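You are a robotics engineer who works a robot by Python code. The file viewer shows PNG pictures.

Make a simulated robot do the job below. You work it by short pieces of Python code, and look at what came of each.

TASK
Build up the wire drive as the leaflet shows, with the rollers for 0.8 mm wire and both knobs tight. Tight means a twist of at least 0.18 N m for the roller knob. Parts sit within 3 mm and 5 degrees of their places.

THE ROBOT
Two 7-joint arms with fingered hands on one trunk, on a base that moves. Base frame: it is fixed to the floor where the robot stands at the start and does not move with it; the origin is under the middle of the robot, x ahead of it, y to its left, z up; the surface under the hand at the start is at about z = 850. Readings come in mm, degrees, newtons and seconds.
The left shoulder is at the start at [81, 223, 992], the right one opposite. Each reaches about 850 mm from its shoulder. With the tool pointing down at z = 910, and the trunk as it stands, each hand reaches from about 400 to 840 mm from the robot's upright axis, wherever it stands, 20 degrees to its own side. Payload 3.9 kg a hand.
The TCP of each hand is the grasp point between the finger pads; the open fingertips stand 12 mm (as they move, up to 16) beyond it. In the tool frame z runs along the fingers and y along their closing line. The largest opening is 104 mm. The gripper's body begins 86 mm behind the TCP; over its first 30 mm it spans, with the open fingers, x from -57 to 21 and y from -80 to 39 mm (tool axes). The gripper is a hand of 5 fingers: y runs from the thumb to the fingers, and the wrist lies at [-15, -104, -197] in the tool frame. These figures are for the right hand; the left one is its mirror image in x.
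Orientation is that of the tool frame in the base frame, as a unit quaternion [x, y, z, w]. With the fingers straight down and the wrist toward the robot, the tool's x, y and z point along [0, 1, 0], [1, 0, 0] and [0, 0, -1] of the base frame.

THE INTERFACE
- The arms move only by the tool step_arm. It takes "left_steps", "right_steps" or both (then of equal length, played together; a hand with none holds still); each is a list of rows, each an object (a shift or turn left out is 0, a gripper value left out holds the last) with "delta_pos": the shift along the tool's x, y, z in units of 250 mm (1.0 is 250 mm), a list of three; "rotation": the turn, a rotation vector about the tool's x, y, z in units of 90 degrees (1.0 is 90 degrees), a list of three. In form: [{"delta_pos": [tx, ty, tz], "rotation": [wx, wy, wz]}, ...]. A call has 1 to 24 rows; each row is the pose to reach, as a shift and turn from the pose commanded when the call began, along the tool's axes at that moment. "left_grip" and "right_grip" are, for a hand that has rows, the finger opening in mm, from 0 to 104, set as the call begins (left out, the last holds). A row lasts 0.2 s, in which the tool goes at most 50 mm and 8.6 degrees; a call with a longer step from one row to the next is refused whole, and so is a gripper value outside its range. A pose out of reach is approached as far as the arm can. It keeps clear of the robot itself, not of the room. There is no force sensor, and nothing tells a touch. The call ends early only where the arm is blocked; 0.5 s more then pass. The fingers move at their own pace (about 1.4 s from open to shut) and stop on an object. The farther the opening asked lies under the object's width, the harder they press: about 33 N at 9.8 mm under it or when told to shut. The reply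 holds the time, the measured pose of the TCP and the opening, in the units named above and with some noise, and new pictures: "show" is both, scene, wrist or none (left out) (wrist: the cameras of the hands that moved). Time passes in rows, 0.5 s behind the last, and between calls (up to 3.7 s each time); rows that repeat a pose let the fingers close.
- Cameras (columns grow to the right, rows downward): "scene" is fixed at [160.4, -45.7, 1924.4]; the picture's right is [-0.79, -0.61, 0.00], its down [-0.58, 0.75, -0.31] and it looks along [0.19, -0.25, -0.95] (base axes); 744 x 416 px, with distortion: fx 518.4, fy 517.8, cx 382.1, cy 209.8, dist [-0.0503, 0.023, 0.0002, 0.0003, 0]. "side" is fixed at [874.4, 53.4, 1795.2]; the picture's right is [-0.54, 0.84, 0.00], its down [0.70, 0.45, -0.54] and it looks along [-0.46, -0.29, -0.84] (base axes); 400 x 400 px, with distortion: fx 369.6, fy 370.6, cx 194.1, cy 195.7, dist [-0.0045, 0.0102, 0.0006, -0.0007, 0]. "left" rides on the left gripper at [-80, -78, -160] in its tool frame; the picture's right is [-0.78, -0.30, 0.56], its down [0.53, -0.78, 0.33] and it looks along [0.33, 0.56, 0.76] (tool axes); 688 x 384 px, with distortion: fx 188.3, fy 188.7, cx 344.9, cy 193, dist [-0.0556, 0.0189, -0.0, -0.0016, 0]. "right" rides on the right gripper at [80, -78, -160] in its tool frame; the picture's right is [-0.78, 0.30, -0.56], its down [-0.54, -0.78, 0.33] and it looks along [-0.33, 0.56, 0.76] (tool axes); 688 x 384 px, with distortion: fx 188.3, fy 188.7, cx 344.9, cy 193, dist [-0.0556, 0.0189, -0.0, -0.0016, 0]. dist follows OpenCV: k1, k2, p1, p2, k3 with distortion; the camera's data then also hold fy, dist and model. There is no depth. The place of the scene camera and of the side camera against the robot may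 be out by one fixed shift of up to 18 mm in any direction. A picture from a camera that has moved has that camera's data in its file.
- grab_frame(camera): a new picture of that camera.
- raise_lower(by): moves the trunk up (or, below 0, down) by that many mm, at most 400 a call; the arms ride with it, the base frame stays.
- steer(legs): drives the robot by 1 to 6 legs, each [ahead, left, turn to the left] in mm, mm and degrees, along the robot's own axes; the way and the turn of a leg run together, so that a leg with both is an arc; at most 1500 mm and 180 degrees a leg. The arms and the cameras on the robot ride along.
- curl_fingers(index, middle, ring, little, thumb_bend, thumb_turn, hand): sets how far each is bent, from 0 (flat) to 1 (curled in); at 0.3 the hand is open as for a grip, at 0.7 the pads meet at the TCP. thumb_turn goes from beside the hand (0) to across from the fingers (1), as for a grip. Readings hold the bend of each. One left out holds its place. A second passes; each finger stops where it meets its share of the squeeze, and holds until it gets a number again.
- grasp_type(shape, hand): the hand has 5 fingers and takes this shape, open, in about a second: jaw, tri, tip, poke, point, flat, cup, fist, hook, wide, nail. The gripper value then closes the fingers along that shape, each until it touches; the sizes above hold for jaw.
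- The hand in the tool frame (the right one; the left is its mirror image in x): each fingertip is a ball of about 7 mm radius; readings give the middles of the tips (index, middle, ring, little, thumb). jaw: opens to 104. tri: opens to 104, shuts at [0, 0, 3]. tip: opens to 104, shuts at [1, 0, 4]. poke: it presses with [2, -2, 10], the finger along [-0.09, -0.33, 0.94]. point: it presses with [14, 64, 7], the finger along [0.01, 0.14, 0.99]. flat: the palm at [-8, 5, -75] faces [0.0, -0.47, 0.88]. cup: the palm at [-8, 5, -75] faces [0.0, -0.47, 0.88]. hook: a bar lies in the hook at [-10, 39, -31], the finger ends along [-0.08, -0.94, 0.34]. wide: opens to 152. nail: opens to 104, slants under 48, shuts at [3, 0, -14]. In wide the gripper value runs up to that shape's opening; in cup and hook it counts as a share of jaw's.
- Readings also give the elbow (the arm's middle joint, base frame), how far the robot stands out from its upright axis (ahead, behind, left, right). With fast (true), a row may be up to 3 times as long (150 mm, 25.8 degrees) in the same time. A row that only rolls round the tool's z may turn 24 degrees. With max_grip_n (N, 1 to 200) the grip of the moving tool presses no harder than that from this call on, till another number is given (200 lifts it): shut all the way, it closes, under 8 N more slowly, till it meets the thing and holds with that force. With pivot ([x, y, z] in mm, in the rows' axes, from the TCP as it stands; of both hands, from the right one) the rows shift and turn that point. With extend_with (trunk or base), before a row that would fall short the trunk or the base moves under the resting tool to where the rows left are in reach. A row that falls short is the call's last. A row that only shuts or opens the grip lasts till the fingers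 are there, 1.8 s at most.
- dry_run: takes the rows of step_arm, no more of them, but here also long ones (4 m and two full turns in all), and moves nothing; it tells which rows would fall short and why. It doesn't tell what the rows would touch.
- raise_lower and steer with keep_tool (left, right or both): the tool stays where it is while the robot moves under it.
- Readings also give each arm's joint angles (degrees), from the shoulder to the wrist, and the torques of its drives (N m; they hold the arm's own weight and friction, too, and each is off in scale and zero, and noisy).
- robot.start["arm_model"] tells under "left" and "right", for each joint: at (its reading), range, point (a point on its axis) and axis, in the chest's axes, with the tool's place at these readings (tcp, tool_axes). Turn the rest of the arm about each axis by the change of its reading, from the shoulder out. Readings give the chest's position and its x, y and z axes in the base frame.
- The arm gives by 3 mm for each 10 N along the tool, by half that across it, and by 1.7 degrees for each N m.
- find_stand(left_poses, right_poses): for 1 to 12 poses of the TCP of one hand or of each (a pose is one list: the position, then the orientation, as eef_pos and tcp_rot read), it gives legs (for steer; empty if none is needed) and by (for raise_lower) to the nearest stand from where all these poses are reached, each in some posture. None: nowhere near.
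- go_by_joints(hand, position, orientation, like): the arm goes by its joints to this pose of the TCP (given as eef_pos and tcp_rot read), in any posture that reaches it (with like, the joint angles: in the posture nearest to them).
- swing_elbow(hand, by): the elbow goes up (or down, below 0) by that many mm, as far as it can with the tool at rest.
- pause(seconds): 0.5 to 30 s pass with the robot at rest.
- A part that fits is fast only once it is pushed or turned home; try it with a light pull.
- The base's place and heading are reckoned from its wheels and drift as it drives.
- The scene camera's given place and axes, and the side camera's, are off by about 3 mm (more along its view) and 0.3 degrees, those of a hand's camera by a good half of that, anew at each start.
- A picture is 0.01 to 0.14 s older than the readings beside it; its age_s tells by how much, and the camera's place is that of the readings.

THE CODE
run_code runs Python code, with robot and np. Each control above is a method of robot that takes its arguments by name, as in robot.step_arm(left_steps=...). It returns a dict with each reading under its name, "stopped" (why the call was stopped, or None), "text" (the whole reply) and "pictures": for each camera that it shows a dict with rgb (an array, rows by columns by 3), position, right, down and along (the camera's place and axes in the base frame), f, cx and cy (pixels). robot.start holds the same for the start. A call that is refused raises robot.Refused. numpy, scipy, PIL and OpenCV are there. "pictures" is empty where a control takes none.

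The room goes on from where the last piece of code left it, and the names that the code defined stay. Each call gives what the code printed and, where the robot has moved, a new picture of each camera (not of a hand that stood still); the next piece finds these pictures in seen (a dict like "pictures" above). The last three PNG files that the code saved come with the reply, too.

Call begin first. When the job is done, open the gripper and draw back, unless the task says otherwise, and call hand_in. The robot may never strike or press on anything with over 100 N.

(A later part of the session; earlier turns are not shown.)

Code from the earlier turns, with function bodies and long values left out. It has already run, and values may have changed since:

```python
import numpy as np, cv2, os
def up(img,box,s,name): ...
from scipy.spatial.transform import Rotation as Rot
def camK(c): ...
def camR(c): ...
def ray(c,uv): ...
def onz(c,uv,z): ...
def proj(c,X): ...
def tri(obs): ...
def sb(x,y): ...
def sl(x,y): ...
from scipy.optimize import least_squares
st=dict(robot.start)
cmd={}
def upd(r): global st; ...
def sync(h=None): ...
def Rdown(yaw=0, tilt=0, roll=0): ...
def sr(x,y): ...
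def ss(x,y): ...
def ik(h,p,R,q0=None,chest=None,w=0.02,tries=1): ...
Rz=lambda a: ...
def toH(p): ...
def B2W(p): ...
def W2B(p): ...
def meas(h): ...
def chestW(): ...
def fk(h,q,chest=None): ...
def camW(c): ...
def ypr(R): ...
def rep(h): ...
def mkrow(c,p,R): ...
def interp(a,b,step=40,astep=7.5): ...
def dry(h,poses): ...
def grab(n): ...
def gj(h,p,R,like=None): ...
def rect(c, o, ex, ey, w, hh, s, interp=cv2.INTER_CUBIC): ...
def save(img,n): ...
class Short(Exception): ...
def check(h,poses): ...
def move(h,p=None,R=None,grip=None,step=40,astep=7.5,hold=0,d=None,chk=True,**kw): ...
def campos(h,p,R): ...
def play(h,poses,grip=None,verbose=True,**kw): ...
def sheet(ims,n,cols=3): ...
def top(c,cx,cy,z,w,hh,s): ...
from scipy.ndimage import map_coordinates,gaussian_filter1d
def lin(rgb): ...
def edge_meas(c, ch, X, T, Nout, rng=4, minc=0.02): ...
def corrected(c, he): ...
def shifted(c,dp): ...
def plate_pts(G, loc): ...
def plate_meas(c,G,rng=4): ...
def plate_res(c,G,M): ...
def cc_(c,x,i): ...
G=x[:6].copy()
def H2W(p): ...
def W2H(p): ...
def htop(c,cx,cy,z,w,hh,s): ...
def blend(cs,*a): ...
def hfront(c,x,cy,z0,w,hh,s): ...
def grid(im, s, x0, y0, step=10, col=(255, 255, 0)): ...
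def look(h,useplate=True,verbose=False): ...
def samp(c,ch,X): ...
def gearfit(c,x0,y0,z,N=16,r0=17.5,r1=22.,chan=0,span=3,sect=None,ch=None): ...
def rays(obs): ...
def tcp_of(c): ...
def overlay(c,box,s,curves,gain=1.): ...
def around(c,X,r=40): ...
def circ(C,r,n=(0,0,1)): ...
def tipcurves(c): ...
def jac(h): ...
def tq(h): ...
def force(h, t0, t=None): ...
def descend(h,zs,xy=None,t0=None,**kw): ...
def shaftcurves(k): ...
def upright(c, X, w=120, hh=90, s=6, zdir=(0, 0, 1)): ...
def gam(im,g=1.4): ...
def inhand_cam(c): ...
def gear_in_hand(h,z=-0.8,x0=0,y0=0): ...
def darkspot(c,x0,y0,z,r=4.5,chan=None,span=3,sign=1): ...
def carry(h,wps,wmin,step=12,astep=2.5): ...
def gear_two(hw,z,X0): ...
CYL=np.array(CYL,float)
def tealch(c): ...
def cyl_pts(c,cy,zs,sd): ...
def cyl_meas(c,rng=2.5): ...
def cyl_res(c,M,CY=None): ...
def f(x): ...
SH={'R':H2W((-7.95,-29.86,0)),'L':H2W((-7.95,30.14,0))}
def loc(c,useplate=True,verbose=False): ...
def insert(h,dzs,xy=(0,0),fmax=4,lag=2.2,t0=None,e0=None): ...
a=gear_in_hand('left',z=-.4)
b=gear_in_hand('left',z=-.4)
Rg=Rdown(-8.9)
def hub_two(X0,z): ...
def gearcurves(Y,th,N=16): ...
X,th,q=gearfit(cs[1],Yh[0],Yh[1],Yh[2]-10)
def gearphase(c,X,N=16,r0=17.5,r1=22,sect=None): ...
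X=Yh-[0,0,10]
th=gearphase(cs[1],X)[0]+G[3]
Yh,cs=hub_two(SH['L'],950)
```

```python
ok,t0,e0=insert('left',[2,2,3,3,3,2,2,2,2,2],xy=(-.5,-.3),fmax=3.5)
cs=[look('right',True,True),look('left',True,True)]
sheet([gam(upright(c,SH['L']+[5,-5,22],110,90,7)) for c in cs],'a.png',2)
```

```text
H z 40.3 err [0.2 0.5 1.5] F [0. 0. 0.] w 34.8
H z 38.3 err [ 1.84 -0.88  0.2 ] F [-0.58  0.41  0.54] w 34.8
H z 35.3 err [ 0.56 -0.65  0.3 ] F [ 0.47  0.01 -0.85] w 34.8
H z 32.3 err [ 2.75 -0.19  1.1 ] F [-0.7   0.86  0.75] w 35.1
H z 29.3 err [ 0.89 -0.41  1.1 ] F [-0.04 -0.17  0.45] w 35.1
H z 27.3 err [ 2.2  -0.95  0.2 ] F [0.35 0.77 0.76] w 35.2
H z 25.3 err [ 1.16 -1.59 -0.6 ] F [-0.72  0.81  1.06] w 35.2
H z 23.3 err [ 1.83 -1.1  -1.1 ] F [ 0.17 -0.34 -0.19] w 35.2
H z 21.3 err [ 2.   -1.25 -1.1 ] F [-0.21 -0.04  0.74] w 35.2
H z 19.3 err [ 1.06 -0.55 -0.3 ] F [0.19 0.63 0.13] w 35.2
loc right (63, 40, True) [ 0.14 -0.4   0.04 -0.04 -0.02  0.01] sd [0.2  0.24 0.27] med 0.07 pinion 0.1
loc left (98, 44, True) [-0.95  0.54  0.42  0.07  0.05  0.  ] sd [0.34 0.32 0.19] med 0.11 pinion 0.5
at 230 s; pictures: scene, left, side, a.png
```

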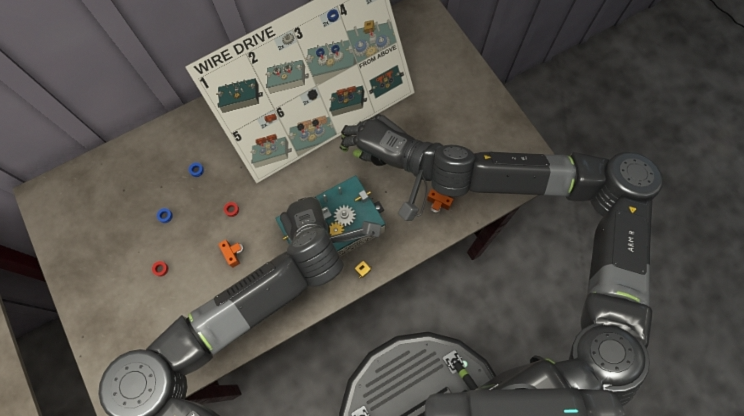

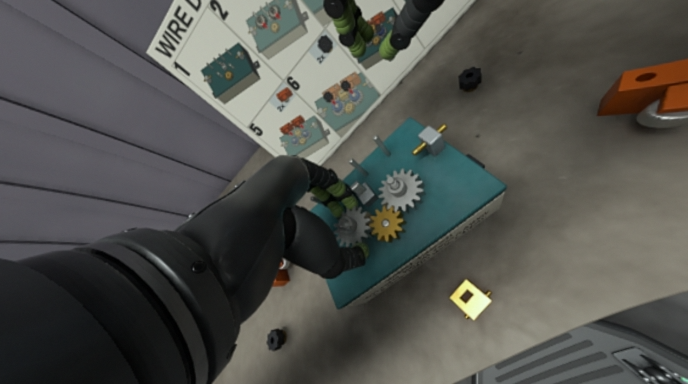

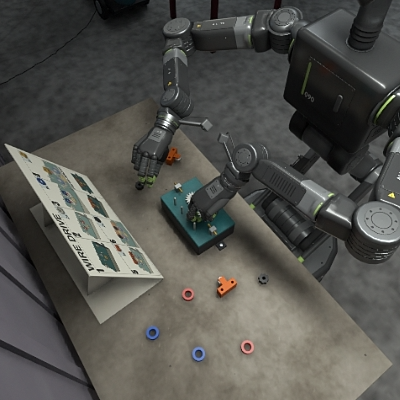

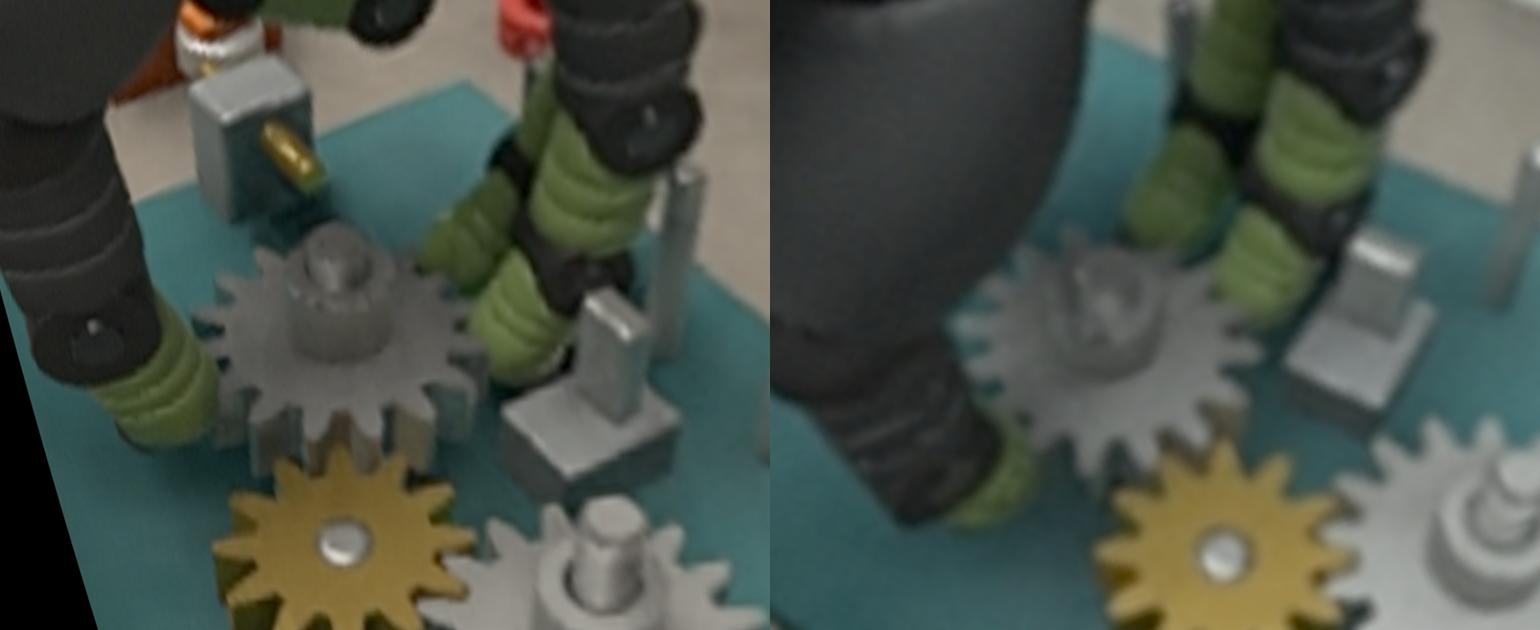

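```python
ok,t0,e0=insert('left',[1.5,1.5,1.5],fmax=3)
move('left',grip=46,hold=4)
move('left',d=(0,0,14),step=4)
move('left',d=(0,0,45),step=10,hold=1)
CYL[0,3]=24
cs=[look('right',True,True),look('left',True,True)]
for k,sect in(('L',[(200,275)]),('R',[(85,160)])):
    ob=[]
    for c in cs:
        X,th,q=gearfit(c,*SH[k][:2],G[2]+12,sect=sect,span=0);print(k,W2H(X),th-G[3],q);ob.append((c,X))
    print(W2H(rays(ob)[0]))
sheet([gam(upright(c,H2W((-8,0,15)),130,90,6)) for c in cs],'a.png',2)
for tgt in[(696,299,863),(761,199,863)]:
    for R in(Rdown(0),Rdown(-20),Rdown(20)):
        print(tgt,ypr(R),ik('left',np.array(tgt),R),check('left',[((600,220,980),Rdown(0)),(np.array(tgt)+[0,0,60],R),(tgt,R)]))
```

```text
H z 17.8 err [ 1.34 -0.44 -0.7 ] F [0. 0. 0.] w 35.2
H z 16.3 err [ 0.86 -0.85  0.  ] F [0.07 0.03 0.18] w 34.4
H z 14.8 err [ 1.39 -1.61 -1.1 ] F [-0.76  1.09 -0.29] w 34.1
left t 233.8 pos [482.25  32.45 921.7 ] ytr [-8.78 -0.    0.  ] err [ 1.39 -1.61 -1.3 ] [0.   0.   0.12] w 45.3 q [  92.   27.  -97.  110. -130.   75.  -99.] stop None
left t 235.0 pos [481.98  33.1  937.8 ] ytr [-8.78 -0.    0.  ] err [ 1.12 -0.96  0.8 ] [0.   0.   0.12] w 45.3 q [  93.   27.  -96.  110. -128.   76. -100.] stop None
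left t 236.6 pos [481.41  32.65 982.2 ] ytr [-8.78 -0.    0.  ] err [ 0.55 -1.41  0.2 ] [0.   0.   0.12] w 45.3 q [  98.   27.  -92.  110. -122.   79. -102.] stop None
loc right (85, 66, True) [ 0.02 -0.62  0.36 -0.05 -0.02  0.05] sd [0.25 0.24 0.29] med 0.1 pinion -0.2
loc left (122, 108, True) [-1.44  0.4   0.42  0.13 -0.02  0.01] sd [0.36 0.45 0.22] med 0.09 pinion -0.0
L [-7.7 30.6 12. ] 1.4901009446004791 0.5666071421792523
L [-7.89 30.68 12.  ] 1.8552523422320784 0.6775550730752969
[-7.73 30.72 11.86]
R [ -8.5  -29.83  12.  ] -1.2104002247764238 0.6353783738198666
R [ -8.37 -30.05  12.  ] -1.3880293099240837 0.676918319854362
[ -8.62 -30.03  12.39]
(696, 299, 863) [-0. -0.  0.] (array([  85.93,   32.73,  -97.72,   52.5 , -104.67,   43.35, -151.75]), np.float64(0.06432600639441984), np.float64(20.246156422743383)) (True, 'every row is in reach')
(696, 299, 863) [-20.  -0.   0.] (array([  89.6 ,   34.97, -106.68,   55.41,  -90.15,   34.48, -172.  ]), np.float64(19.887035545685762), np.float64(1.0416556506243069e-09)) (False, 'left hand would fall short: row 2, 3 (row 2: joint 7 at its end (1 is at the shoulder); short by 30.0 mm and 4.0 degrees; another posture of the arm reaches the last pose; with extend_with the robot looks for a place from which the rows are in reach)')
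(696, 299, 863) [20. -0.  0.] (array([  87.27,   29.59, -100.65,   53.85, -117.7 ,   52.41, -121.98]), np.float64(0.010663617680658894), np.float64(46.30023238867231)) (True, 'every row is in reach')
(761, 199, 863) [-0. -0.  0.] (array([  83.2 ,    2.26,  -89.04,    8.83,  -97.96,   42.33, -170.73]), np.float64(6.95909410575352), np.float64(1.2654767485264529)) (False, 'left hand would fall short: row 2, 3 (row 2: joint 7 at its end (1 is at the shoulder); short by 5.0 mm and 0.0 degrees; the last pose is in reach with the trunk moved by -150.0 mm; with extend_with the robot looks for a place from which the rows are in reach)')
(761, 199, 863) [-20.  -0.   0.] (array([  86.27,   15.13, -103.58,   33.88,  -90.14,   34.65, -172.  ]), np.float64(30.118686720958443), np.float64(6.759054826943611e-08)) (False, 'left hand would fall short: row 2, 3 (row 2: joint 7 at its end (1 is at the shoulder); short by 45.0 mm and 5.0 degrees; the last pose is in reach with the trunk moved by -200.0 mm; with extend_with the robot looks for a place from which the rows are in reach)')
(761, 199, 863) [20. -0.  0.] (array([  83.48,   -1.16,  -94.34,    8.26, -110.68,   47.08, -140.04]), np.float64(9.069400054335942), np.float64(6.26419017934391)) (False, 'left hand would fall short: row 2, 3 (row 2: the arm is stretched; short by 8.0 mm and 1.0 degrees; the last pose is in reach with the trunk moved by -150.0 mm; with extend_with the robot looks for a place from which the rows are in reach)')
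at 237 s; pictures: scene, left, side, a.png
```

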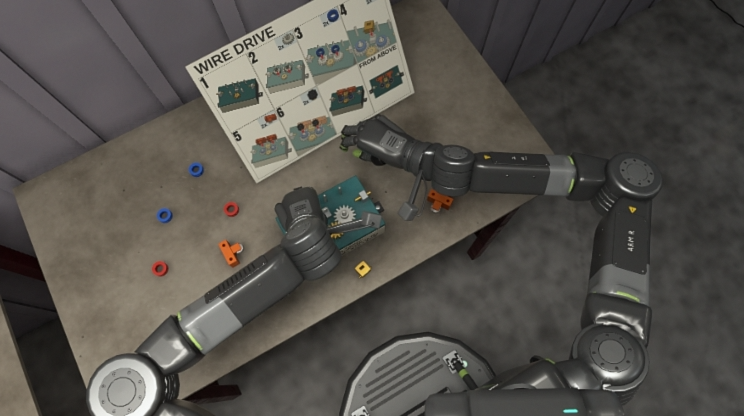

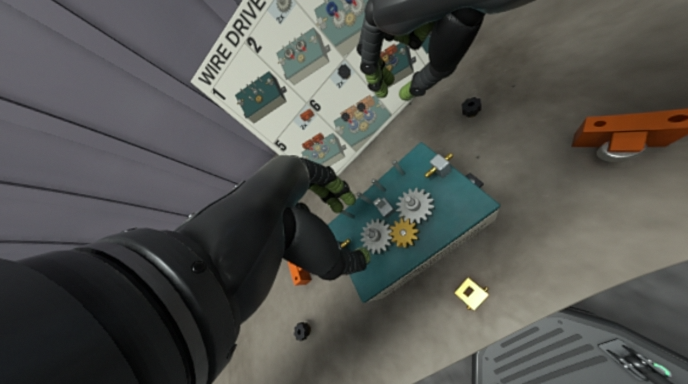

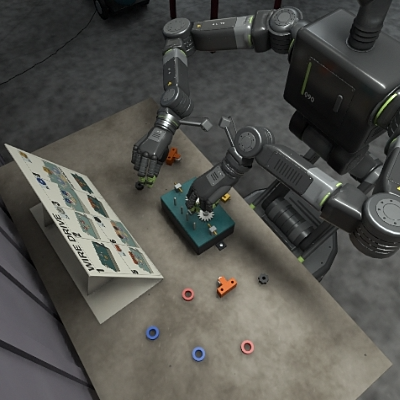

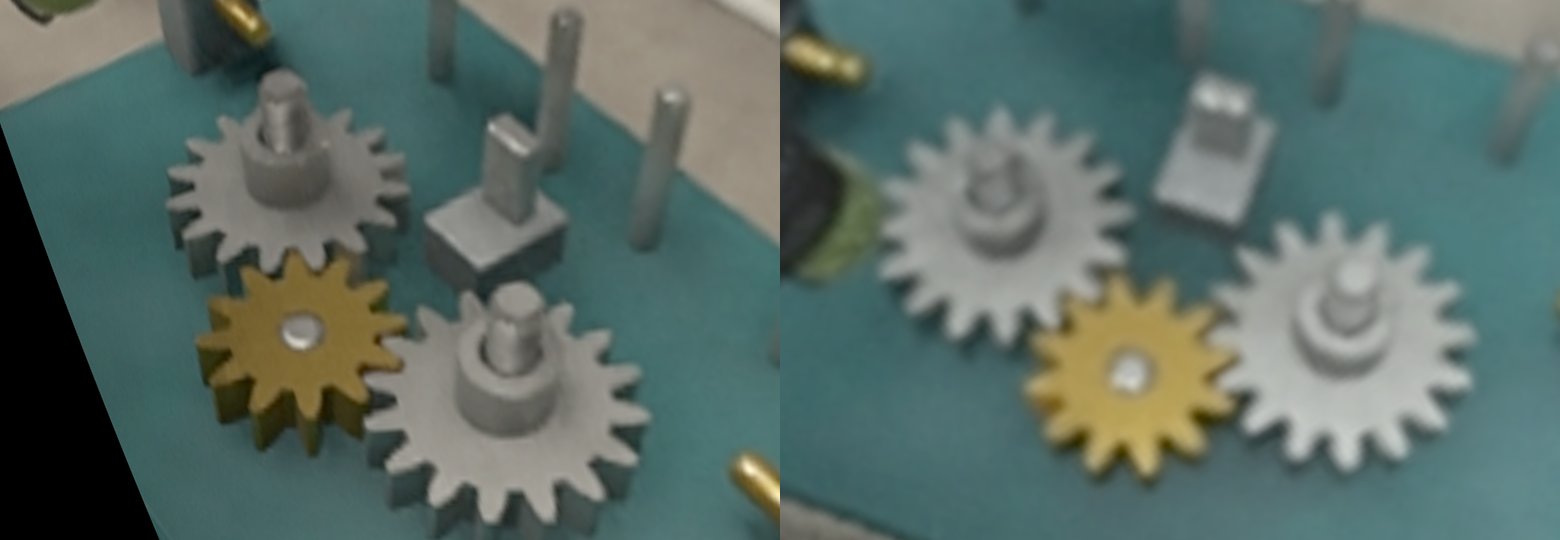

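```python
move('left',(560,160,1000),Rdown(0),grip=44)
RV=[]
for p,R in [((690,330,930),Rdown(5)),((690,290,930),Rdown(45)),((696,299,900),Rdown(15))]:
    move('left',p,R,hold=1);RV.append(look('left',False))
def bluech(c):
    im=lin(c['rgb']);return im[...,2]-im[...,0]
sheet([grid(gam(top(c,697,300,860,60,60,8)),8,330,727) for c in RV],'a.png',3)
sheet([gam(upright(c,(761,199,856),50,50,9)) for c in RV],'b.png',3)
```

```text
left t 238.3 pos [ 561.34  158.49 1003.4 ] ytr [-0.13 -0.13 -0.19] err [ 1.34 -1.51  3.4 ] [-0.19  0.13 -0.13] w 44.0 q [  99.   40.  -92.  100. -117.   73. -116.] stop None
left t 240.2 pos [692.04 330.77 929.8 ] ytr [ 5.21 -0.23 -0.12] err [ 2.04  0.77 -0.2 ] [-0.14  0.22  0.21] w 43.7 q [  90.   37.  -91.   56. -108.   53. -150.] stop None
left t 241.9 pos [691.23 288.72 929.  ] ytr [45.05  0.03 -0.25] err [ 1.23 -1.28 -1.  ] [-0.16 -0.2   0.05] w 43.7 q [  92.   24.  -96.   52. -123.   74. -100.] stop None
left t 243.4 pos [695.87 297.97 899.  ] ytr [15.08  0.08  0.09] err [-0.13 -1.03 -1.  ] [ 0.1  -0.05  0.08] w 43.7 q [  88.   32.  -95.   56. -117.   55. -131.] stop None
at 243 s; pictures: scene, left, side, a.png, b.png
```

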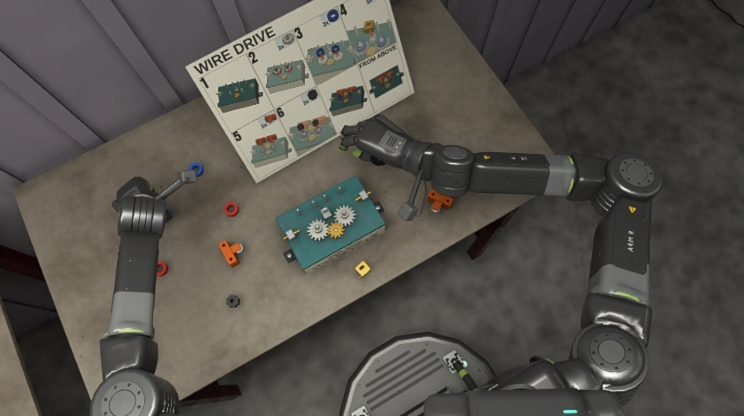

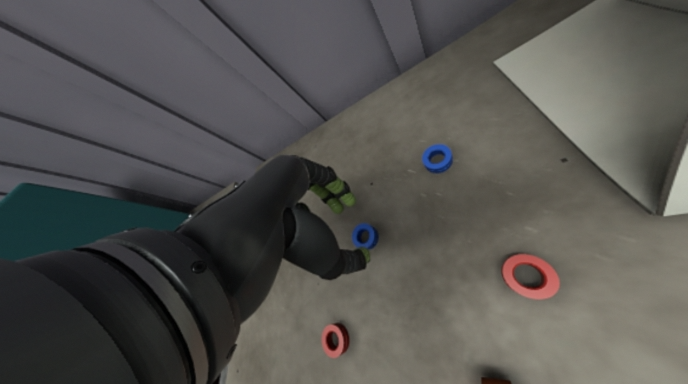

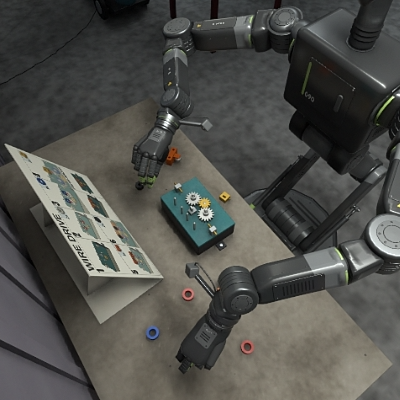

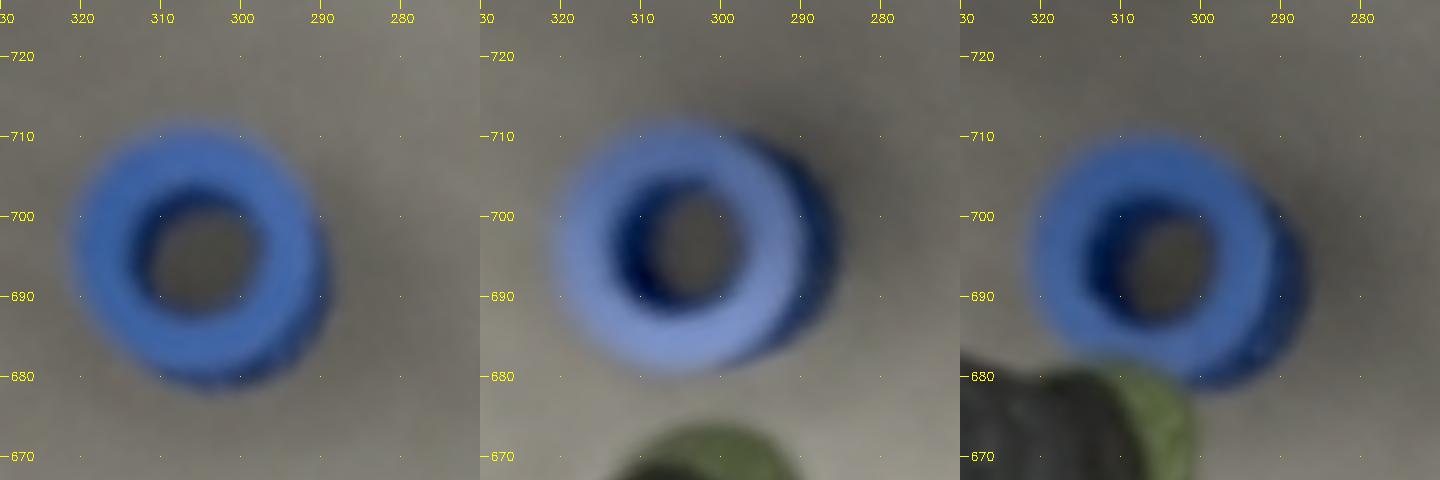

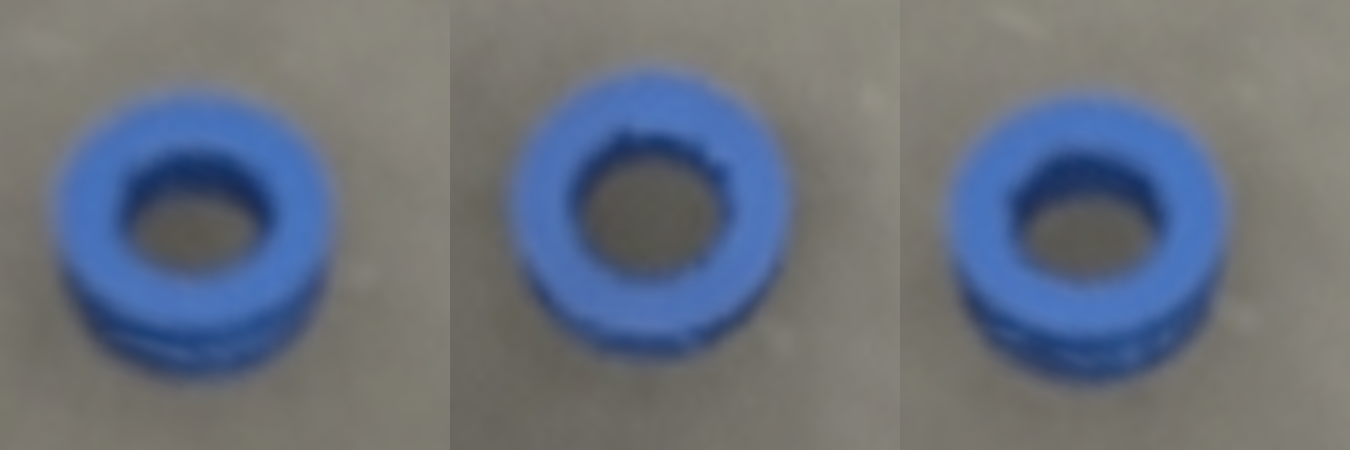

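```python
def ringfit(c,x0,y0,z,span=4,ro=15,ri=8.3):
    ch=bluech(c);X0=np.array([x0,y0,z],float)
    ph=np.linspace(0,2*np.pi,48,endpoint=False);N=np.c_[np.cos(ph),np.sin(ph),0*ph];T=np.cross(N,[0,0,1])
    def sc(x):
        C=np.array([x[0],x[1],z]);v=lambda r:samp(c,ch,C+N*r)
        return (v(ro-1.2)-v(ro+1.2)+v(ri+1.2)-v(ri-1.2)).mean()
    g=np.arange(-span,span+.1,1.);x=np.array(max((sc((x0+a,y0+b)),x0+a,y0+b) for a in g for b in g)[1:])
    for it in range(3):
        C=np.array([x[0],x[1],z]);ms=[]
        for r,sg in((ro,1),(ri,-1)):
            uv,n,ok,s_=edge_meas(c,ch,C+N*r,T,N*sg,2,0.03);ms.append((r,uv,n,ok))
        def f(p):
            C=np.array([p[0],p[1],z]);return np.concatenate([((proj(c,C+N*(r+d))-uv)*n).sum(1)[ok] for (r,uv,n,ok),d in zip(ms,p[2:])]+[p[2:]*1.5])/.3
        s=least_squares(f,np.r_[x,0,0],loss='soft_l1');x=s.x[:2]
    return np.array([x[0],x[1],z]),s.x[2:],len(s.fun),np.median(np.abs(s.fun))*.3
ob=[]
for c in RV:
    r=ringfit(c,696,306,860);print(r);ob.append((c,r[0]))
print(rays(ob));B2=ob[2][1]
print(rays([(c,ringfit(c,761,199,860,span=8)[0]) for c in RV]))
Rr=Rdown(15);off=Rz(15).apply([-1,0,0])
move('left',(B2[0]+off[0]-.5,B2[1]+off[1]+1,876),Rr,step=8,hold=1)
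c=look('left',False);X=ringfit(c,B2[0],B2[1],860)[0];p,R=tcp_of(c);print(X,p)
move('left',d=(X[0]+off[0]-p[0],X[1]+off[1]-p[1],-7),step=6)
t0=descend('left',[867,865,863.5,862.5,861.5])
def ring_in_hand(h,z=-2.2):
    c=grab(h);r=ringfit(inhand_cam(c),1,0,z,span=3);return r,c
r,c=ring_in_hand('left');print(r)
save(overlay(loc(c,False),(300,180,400,280),8,tipcurves(loc(c,False)),1.5),'a.png')
```

```text
(array([695.05, 305.24, 860.  ]), array([ 0.55, -0.5 ]), 98, np.float64(0.1360209875065212))
(array([696.  , 304.67, 860.  ]), array([ 0.4 , -0.74]), 95, np.float64(0.15221752675204733))
(array([694.48, 305.94, 860.  ]), array([ 0.1 , -0.23]), 95, np.float64(0.1459090415635173))
(array([695.61, 306.26, 857.83]), array([0.47, 0.54, 0.95]))
(array([761.23, 202.46, 859.04]), array([0.6 , 0.55, 0.84]))
left t 244.6 pos [694.5  306.06 875.7 ] ytr [15.08 -0.    0.  ] err [ 1.49 -0.63 -0.3 ] [0.   0.   0.08] w 43.7 q [  86.   32.  -95.   55. -118.   52. -130.] stop None
[694.51 304.7  860.  ] [694.74 303.91 876.45]
left t 245.4 pos [692.62 306.15 868.3 ] ytr [15.08  0.08  0.09] err [ 0.81 -1.06 -0.7 ] [ 0.1  -0.05  0.08] w 43.7 q [  85.   32.  -95.   55. -118.   52. -130.] stop None
z 867 err [ 0.5   0.21 -1.  ] F [0. 0. 0.] w 43.7 [14.41  0.33  7.05 -0.7  -0.63 -0.41 -0.01]
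z 865 err [ 0.76 -0.43 -1.1 ] F [ 0.42 -0.23 -0.87] w 43.7 [13.95  0.3   6.77 -0.39 -0.66 -0.44  0.  ]
z 863.5 err [ 1.66  0.8  -0.4 ] F [ 0.89 -0.52 -0.6 ] w 43.7 [14.11  0.27  7.29 -0.62 -0.53 -0.6  -0.05]
z 862.5 err [1.58 0.22 0.2 ] F [ 2.16 -0.02 -3.18] w 43.7 [13.13  0.05  6.26 -0.91 -0.6  -0.52 -0.01]
z 861.5 err [1.58 0.22 1.2 ] F [-0.52 -0.44 -1.76] w 43.6 [13.19  0.1   6.41 -0.46 -0.39 -0.28 -0.12]
(array([ 1.3 , -0.95, -2.2 ]), array([0.12, 0.06]), 82, np.float64(0.1768539350188615))
at 248 s; pictures: scene, left, side, a.png
```

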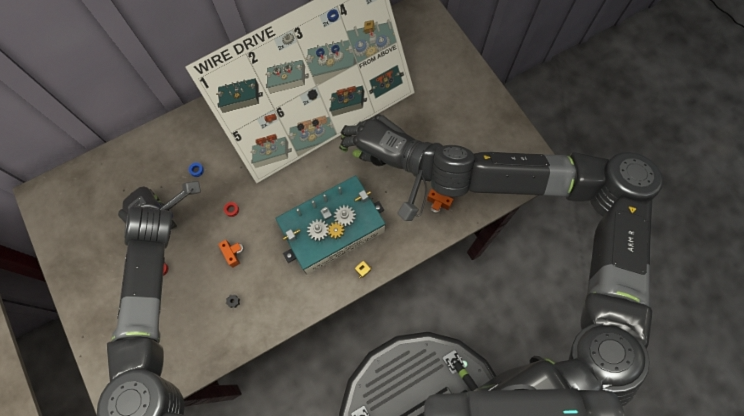

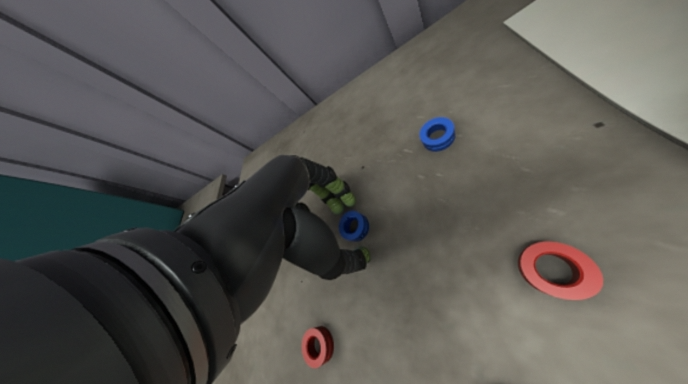

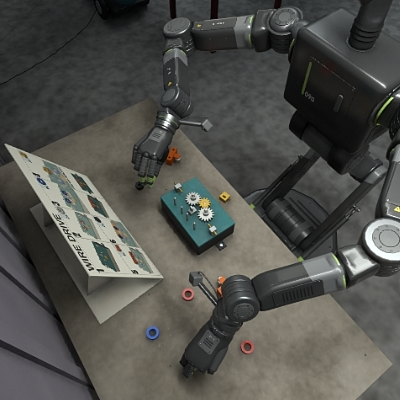

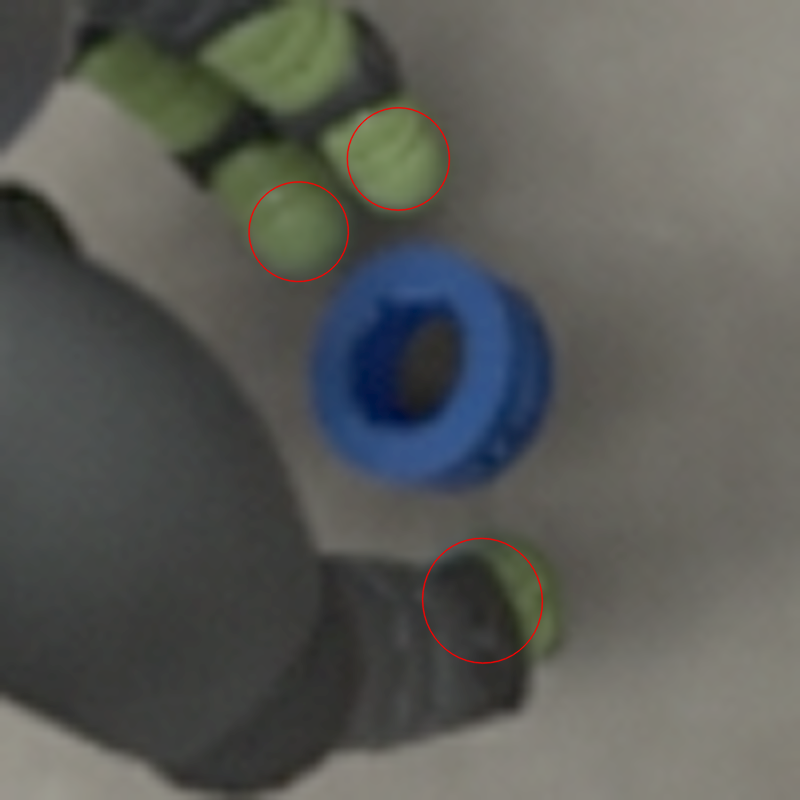

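```python
move('left',d=Rz(15).apply([.2,-.6,.6]),step=6,hold=1)
move('left',grip=0,hold=6,max_grip_n=5)
r,c=ring_in_hand('left');print(r,np.array(st['left_fingertips'])[[0,1,4]].ravel());ims=[overlay(c,(320,190,390,260),7,[],1.5)]
move('left',d=(0,0,4),step=2,hold=1)
for i in range(5):
    r,c=ring_in_hand('left');print(st['t'],r,st['left_width'],np.array(st['left_fingertips'])[[0,1,4]].ravel());ims.append(overlay(c,(320,190,390,260),7,[],1.5))
    upd(robot.pause(seconds=2))
sheet(ims,'a.png',3)
```

```text
left t 248.7 pos [693.51 306.62 862.4 ] ytr [15.17 -0.    0.  ] err [ 1.35 -0.06  0.3 ] [0.   0.   0.17] w 43.2 q [  85.   32.  -95.   54. -118.   51. -130.] stop None
left t 250.6 pos [695.71 305.47 862.8 ] ytr [15.17  0.17 -0.15] err [ 3.55 -1.22  0.7 ] [-0.1  -0.21  0.17] w 18.0 q [  85.   32.  -95.   55. -118.   51. -130.] stop None
(array([-1.  ,  1.28, -2.2 ]), array([-0.14,  0.33]), 81, np.float64(0.18383445937846174)) [ -9.4  14.7   4.5   8.2  17.    3.8   0.6 -22.1   2.6]
left t 251.6 pos [695.42 306.98 866.2 ] ytr [15.08  0.09 -0.08] err [3.26 0.29 0.1 ] [-0.05 -0.1   0.08] w 19.6 q [  85.   32.  -95.   55. -118.   51. -130.] stop None
251.6 (array([-1.2 ,  0.78, -2.2 ]), array([-0.09,  0.  ]), 82, np.float64(0.1876102109995369)) 19.6 [ -9.4  14.7   4.5   8.2  17.    3.8  -0.1 -21.6   2.6]
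253.6 (array([-1.28,  0.72, -2.2 ]), array([-0.1 , -0.12]), 80, np.float64(0.16721933061786484)) 19.6 [ -9.4  14.7   4.5   8.2  17.    3.8  -0.1 -21.6   2.6]
255.6 (array([-1.48,  0.36, -2.2 ]), array([-0.04,  0.21]), 77, np.float64(0.14234274856689239)) 18.6 [ -9.4  14.7   4.5   8.2  17.    3.8   0.4 -22.5   3.4]
257.6 (array([-1.52,  0.39, -2.2 ]), array([-0.04,  0.2 ]), 76, np.float64(0.15418476767138561)) 18.6 [ -9.4  14.7   4.5   8.2  17.    3.8   0.4 -22.5   3.4]
259.6 (array([-1.47,  0.31, -2.2 ]), array([-0.03,  0.13]), 70, np.float64(0.13319237606929765)) 18.6 [ -9.4  14.7   4.5   8.2  17.    3.8   0.4 -22.5   3.4]
at 262 s; pictures: scene, left, side, a.png
```

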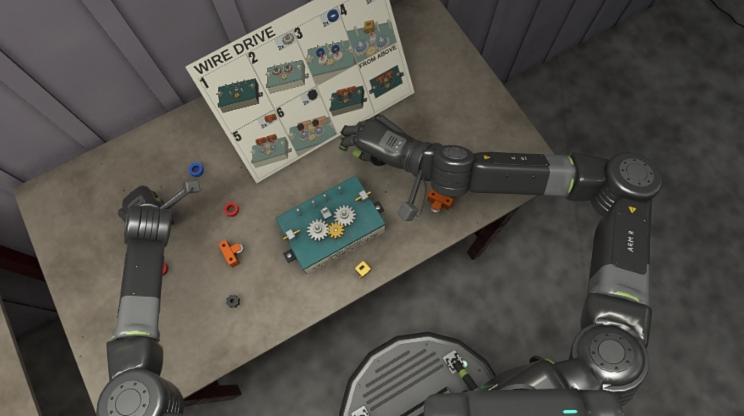

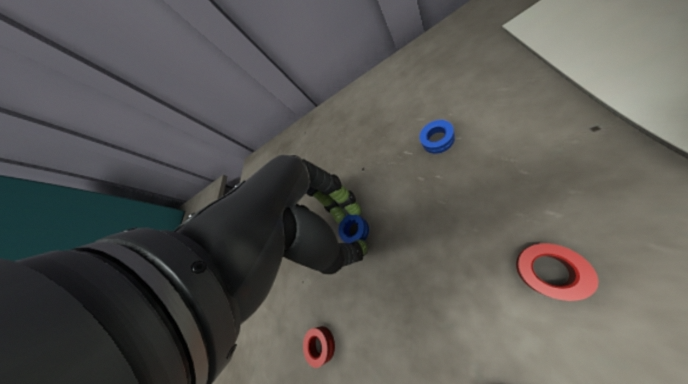

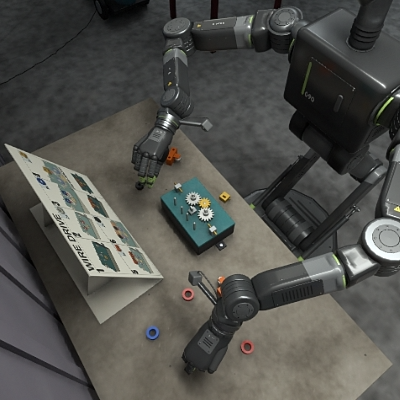

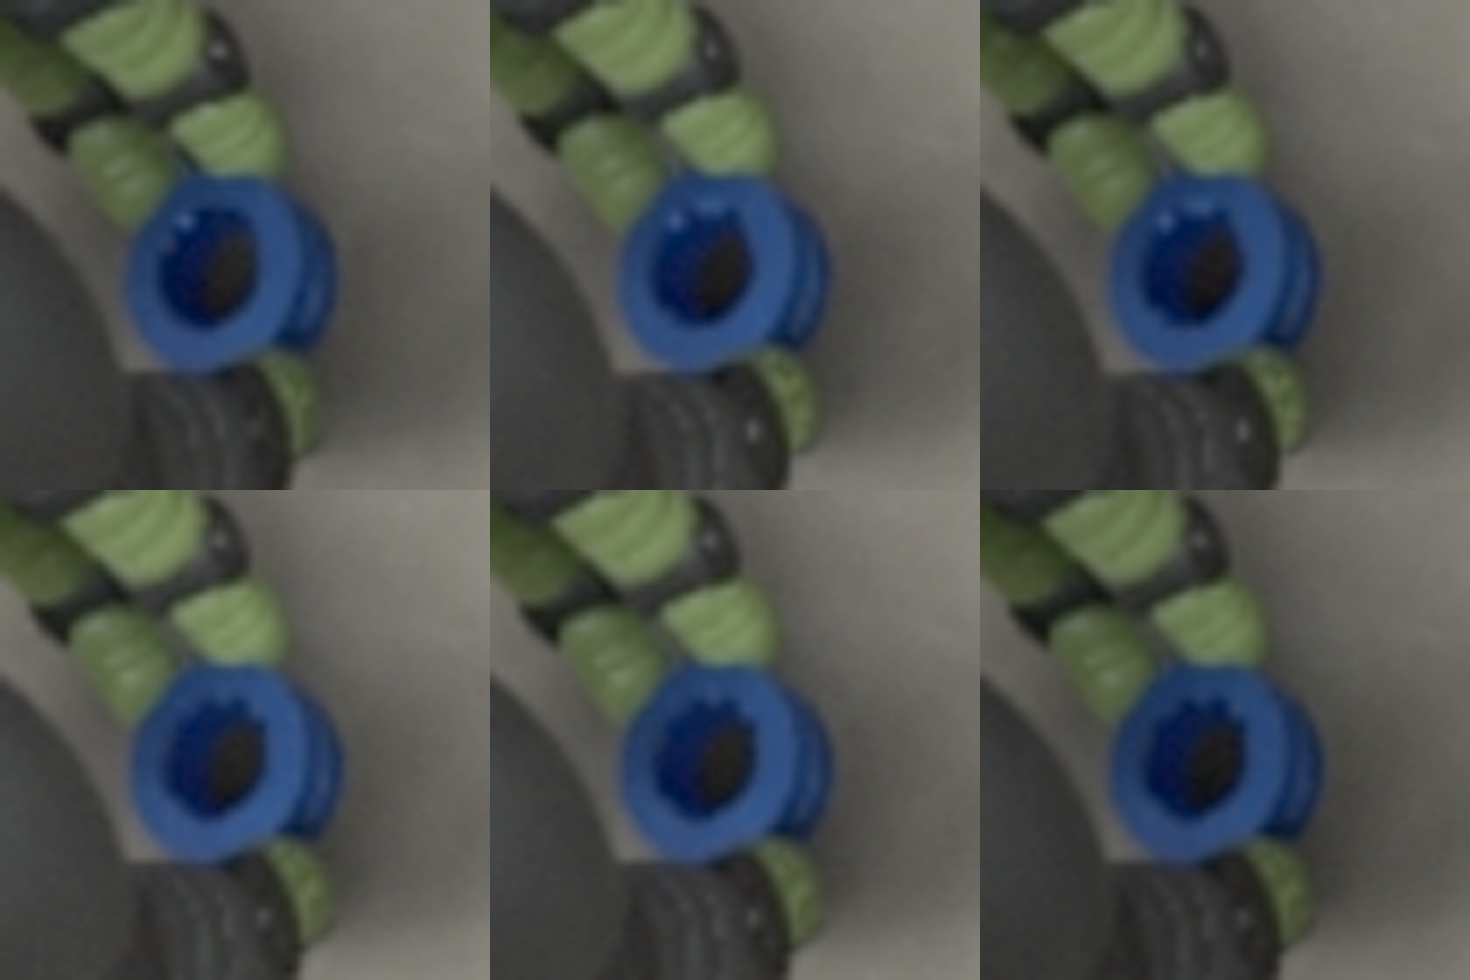

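```python
move('right',(575,-165,985),Rdown(30,35))
Rg=Rdown(-15)
carry('left',[((690,303,900),cmd['left'][1])],14,step=7)
print(ring_in_hand('left')[0])
carry('left',[((570,190,935),Rdown(0)),((520,135,968),Rdown(-5))],14)
print(ring_in_hand('left')[0])
carry('left',[((SH['R'][0],SH['R'][1]+1,966),Rg)],14)
upd(robot.pause(seconds=.5))
def ringcurves(Y,n=(0,0,1)):
    n=np.array(n,float);return [(circ(Y,15,n),(255,0,0)),(circ(Y,8.3,n),(255,0,0)),(circ(Y-10*n,15,n),(255,128,0))]
def ring3d(cs,Y,n0=(0,0)):
    ph=np.linspace(0,2*np.pi,60,endpoint=False);x=np.r_[Y,n0].astype(float)
    def fr_(x):
        R=Rot.from_rotvec(np.radians([-x[4],x[3],0]));return R.apply(np.c_[np.cos(ph),np.sin(ph),0*ph]),R.apply([0,0,1.])
    for it in range(4):
        N,n=fr_(x);T=np.cross(N,n);ms=[]
        for c in cs:
            ch=bluech(c)
            for r,sg in((15,1),(8.3,-1)):
                uv,nn,ok,s_=edge_meas(c,ch,x[:3]+N*r,T,N*sg,3 if it<2 else 1.5,0.02);ms.append((c,r,uv,nn,ok))
        def f(p):
            N,n=fr_(p);return np.concatenate([((proj(c,p[:3]+N*(r+p[5+i]))-uv)*nn).sum(1)[ok] for i,(c,r,uv,nn,ok) in enumerate(ms)]+[p[5:]*1.5])/.3
        s=least_squares(f,np.r_[x,np.zeros(len(ms))],loss='cauchy');x=s.x[:5]
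    return x[:3],fr_(x)[1],x[3:],np.median(np.abs(s.fun))*.3
def ring_two(X0):
    cs=[look('right',True,True),look('left',True,True)]
    ob=[(c,ringfit(c,X0[0],X0[1],X0[2],span=5)[0]) for c in cs];Y,e=rays(ob)
    Y2,n,tl,m=ring3d(cs,Y);print('ring top H',W2H(Y),e,'3d',W2H(Y2),'lean',tl,m,'bottom',W2H(Y2-10*n))
    sheet([overlay(c,around(c,Y-[0,0,8],r),s,shaftcurves('R')+shaftcurves('L')+ringcurves(Y2,n),1.4) for c,r,s in zip(cs,(40,32),(10,12.5))],'a.png',2)
    return Y2,n,cs
Y,n,cs=ring_two(cmd['left'][0]+[-1,0,-2])
```

```text
right t 262.4 pos [ 574.63 -163.01  987.9 ] ytr [29.94 34.97 -0.03] err [-0.37  1.99  2.9 ] [-0.04  0.01 -0.06] w 10.2 q [ 71.  60. -76. 110.  30. -26.  51.] stop None
left t 263.8 pos [691.86 302.49 899.4 ] ytr [15.01 -0.    0.  ] err [ 1.86 -0.51 -0.6 ] [0.   0.   0.01] w 18.6 q [  88.   33.  -95.   58. -117.   55. -130.] stop None
(array([-1.58,  0.29, -2.2 ]), array([-0.11,  0.37]), 77, np.float64(0.18767995229225193))
left t 267.2 pos [573.12 189.05 934.5 ] ytr [ 0.12  0.03 -0.16] err [ 3.12 -0.95 -0.5 ] [-0.16 -0.03  0.13] w 18.6 q [  93.   43.  -96.   98. -123.   64. -116.] stop None
left t 269.5 pos [520.8  132.68 968.1 ] ytr [-5.03  0.06  0.1 ] err [ 0.8  -2.32  0.1 ] [ 0.09 -0.07 -0.03] w 18.6 q [  97.   41.  -95.  109. -122.   71. -111.] stop None
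(array([-1.63,  0.54, -2.2 ]), array([-0.14,  0.44]), 98, np.float64(0.21823392751166243))
left t 272.9 pos [484.92 -27.3  967.2 ] ytr [-14.88   0.26   0.  ] err [ 2.16 -0.56  1.2 ] [-0.07 -0.25  0.12] w 16.5 q [  96.   18.  -94.  104. -124.   76. -104.] stop None
loc right (98, 36, True) [ 0.2  -0.46  1.71 -0.27 -0.02 -0.04] sd [0.28 0.16 0.38] med 0.12 pinion -0.0
loc left (114, 4, False) [-0.45  0.48 -0.14  0.01  0.02 -0.01] sd [0.42 0.31 0.28] med 0.08 pinion None
ring top H [ -8.38 -27.89  56.95] [0.26 0.26] 3d [ -8.51 -27.79  57.  ] lean [-0.77 -2.99] 0.2685356986150117 bottom [ -8.37 -27.27  47.01]
at 273 s; pictures: scene, right, left, side, a.png
```

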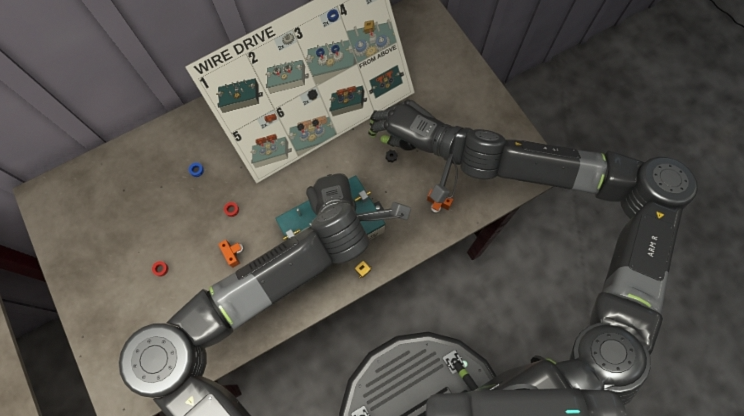

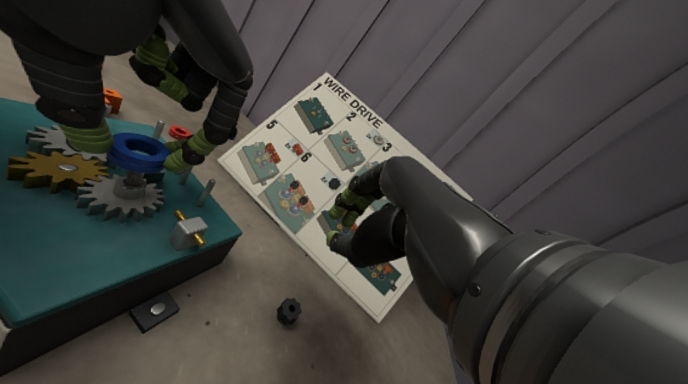

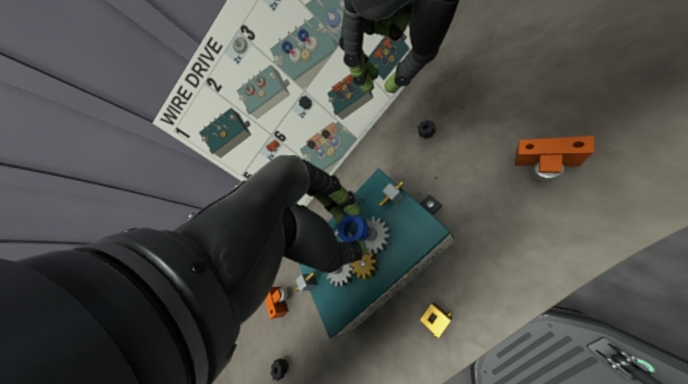

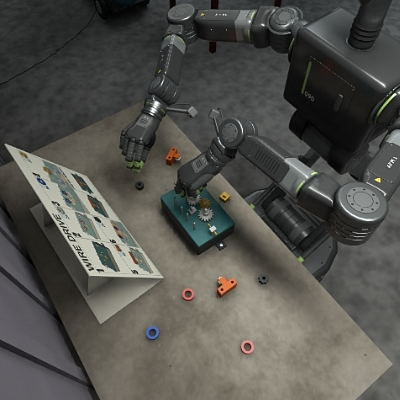

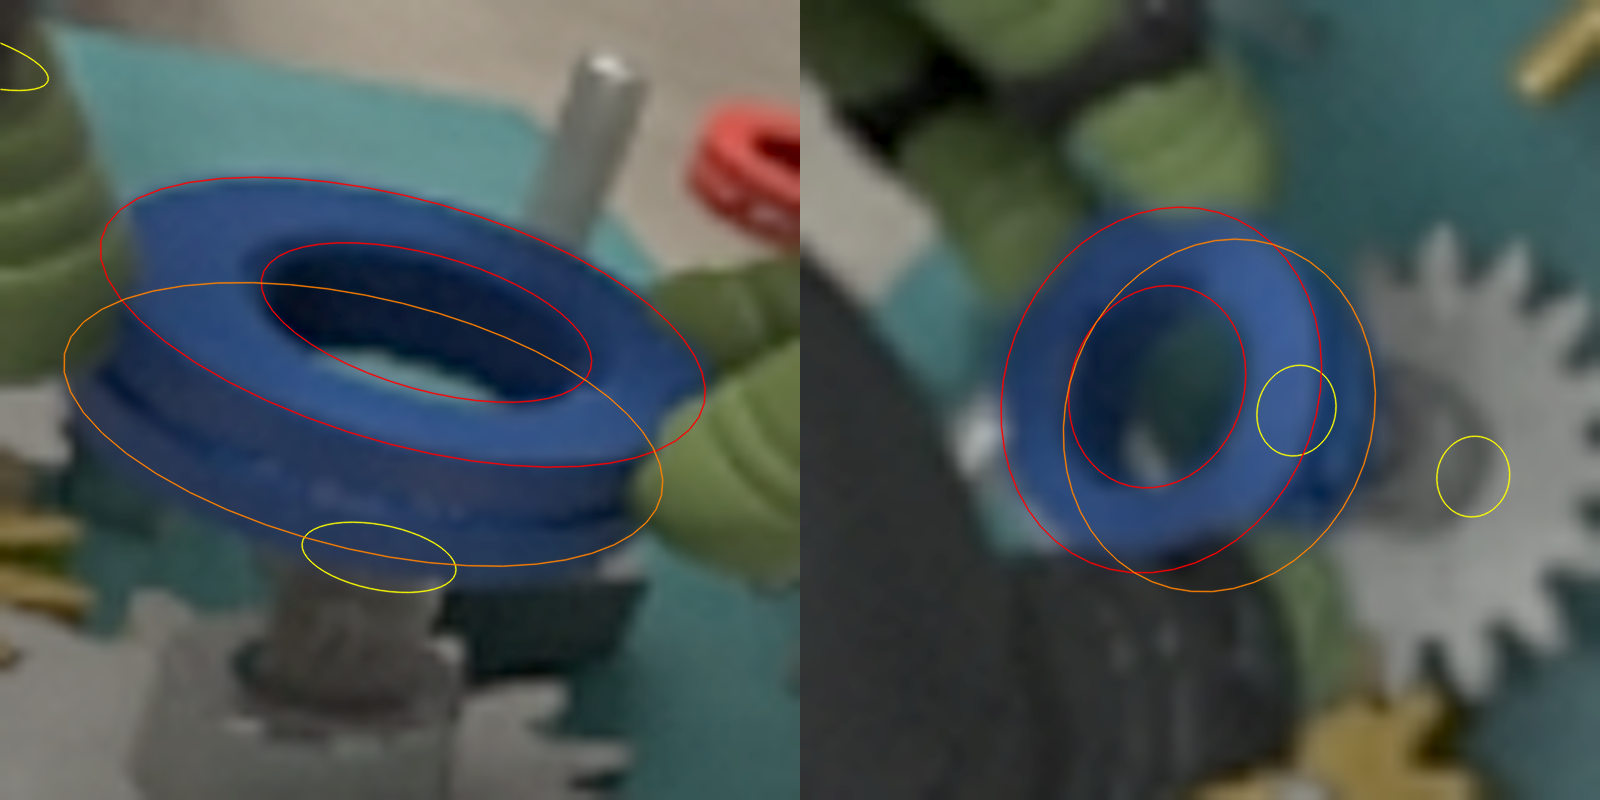

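```python
move('left',d=(0.2,-2.0,-5),step=3)
move('left',d=(0,0,-15),step=4,hold=1)
Y,n,cs=ring_two(Y+[0,-2,-20])
print(W2H(gearfit(cs[1],*SH['R'][:2],G[2]+12,sect=[(20,190)],span=0)[0]))
```

```text
left t 274.1 pos [483.19 -29.41 961.  ] ytr [-14.88   0.26   0.  ] err [ 0.23 -0.68  0.  ] [-0.07 -0.25  0.12] w 16.2 q [  95.   18.  -94.  104. -124.   75. -104.] stop None
left t 275.2 pos [485.29 -29.53 945.4 ] ytr [-14.88   0.26   0.  ] err [ 2.33 -0.79 -0.6 ] [-0.07 -0.25  0.12] w 17.8 q [  94.   18.  -95.  103. -126.   74. -103.] stop None
loc right (95, 24, False) [ 0.3  -0.47  1.46 -0.22 -0.01 -0.04] sd [0.43 0.17 0.61] med 0.15 pinion None
loc left (117, 0, False) [-0.37 -0.2   0.51  0.01  0.01 -0.05] sd [0.39 0.28 0.28] med 0.06 pinion None
ring top H [ -7.48 -31.46  36.77] [0.19 0.19] 3d [ -7.56 -31.43  36.68] lean [-0.64 -3.89] 0.20470127814778738 bottom [ -7.44 -30.75  26.71]
[ -9.69 -29.47  12.  ]
at 275 s; pictures: scene, left, side, a.png
```

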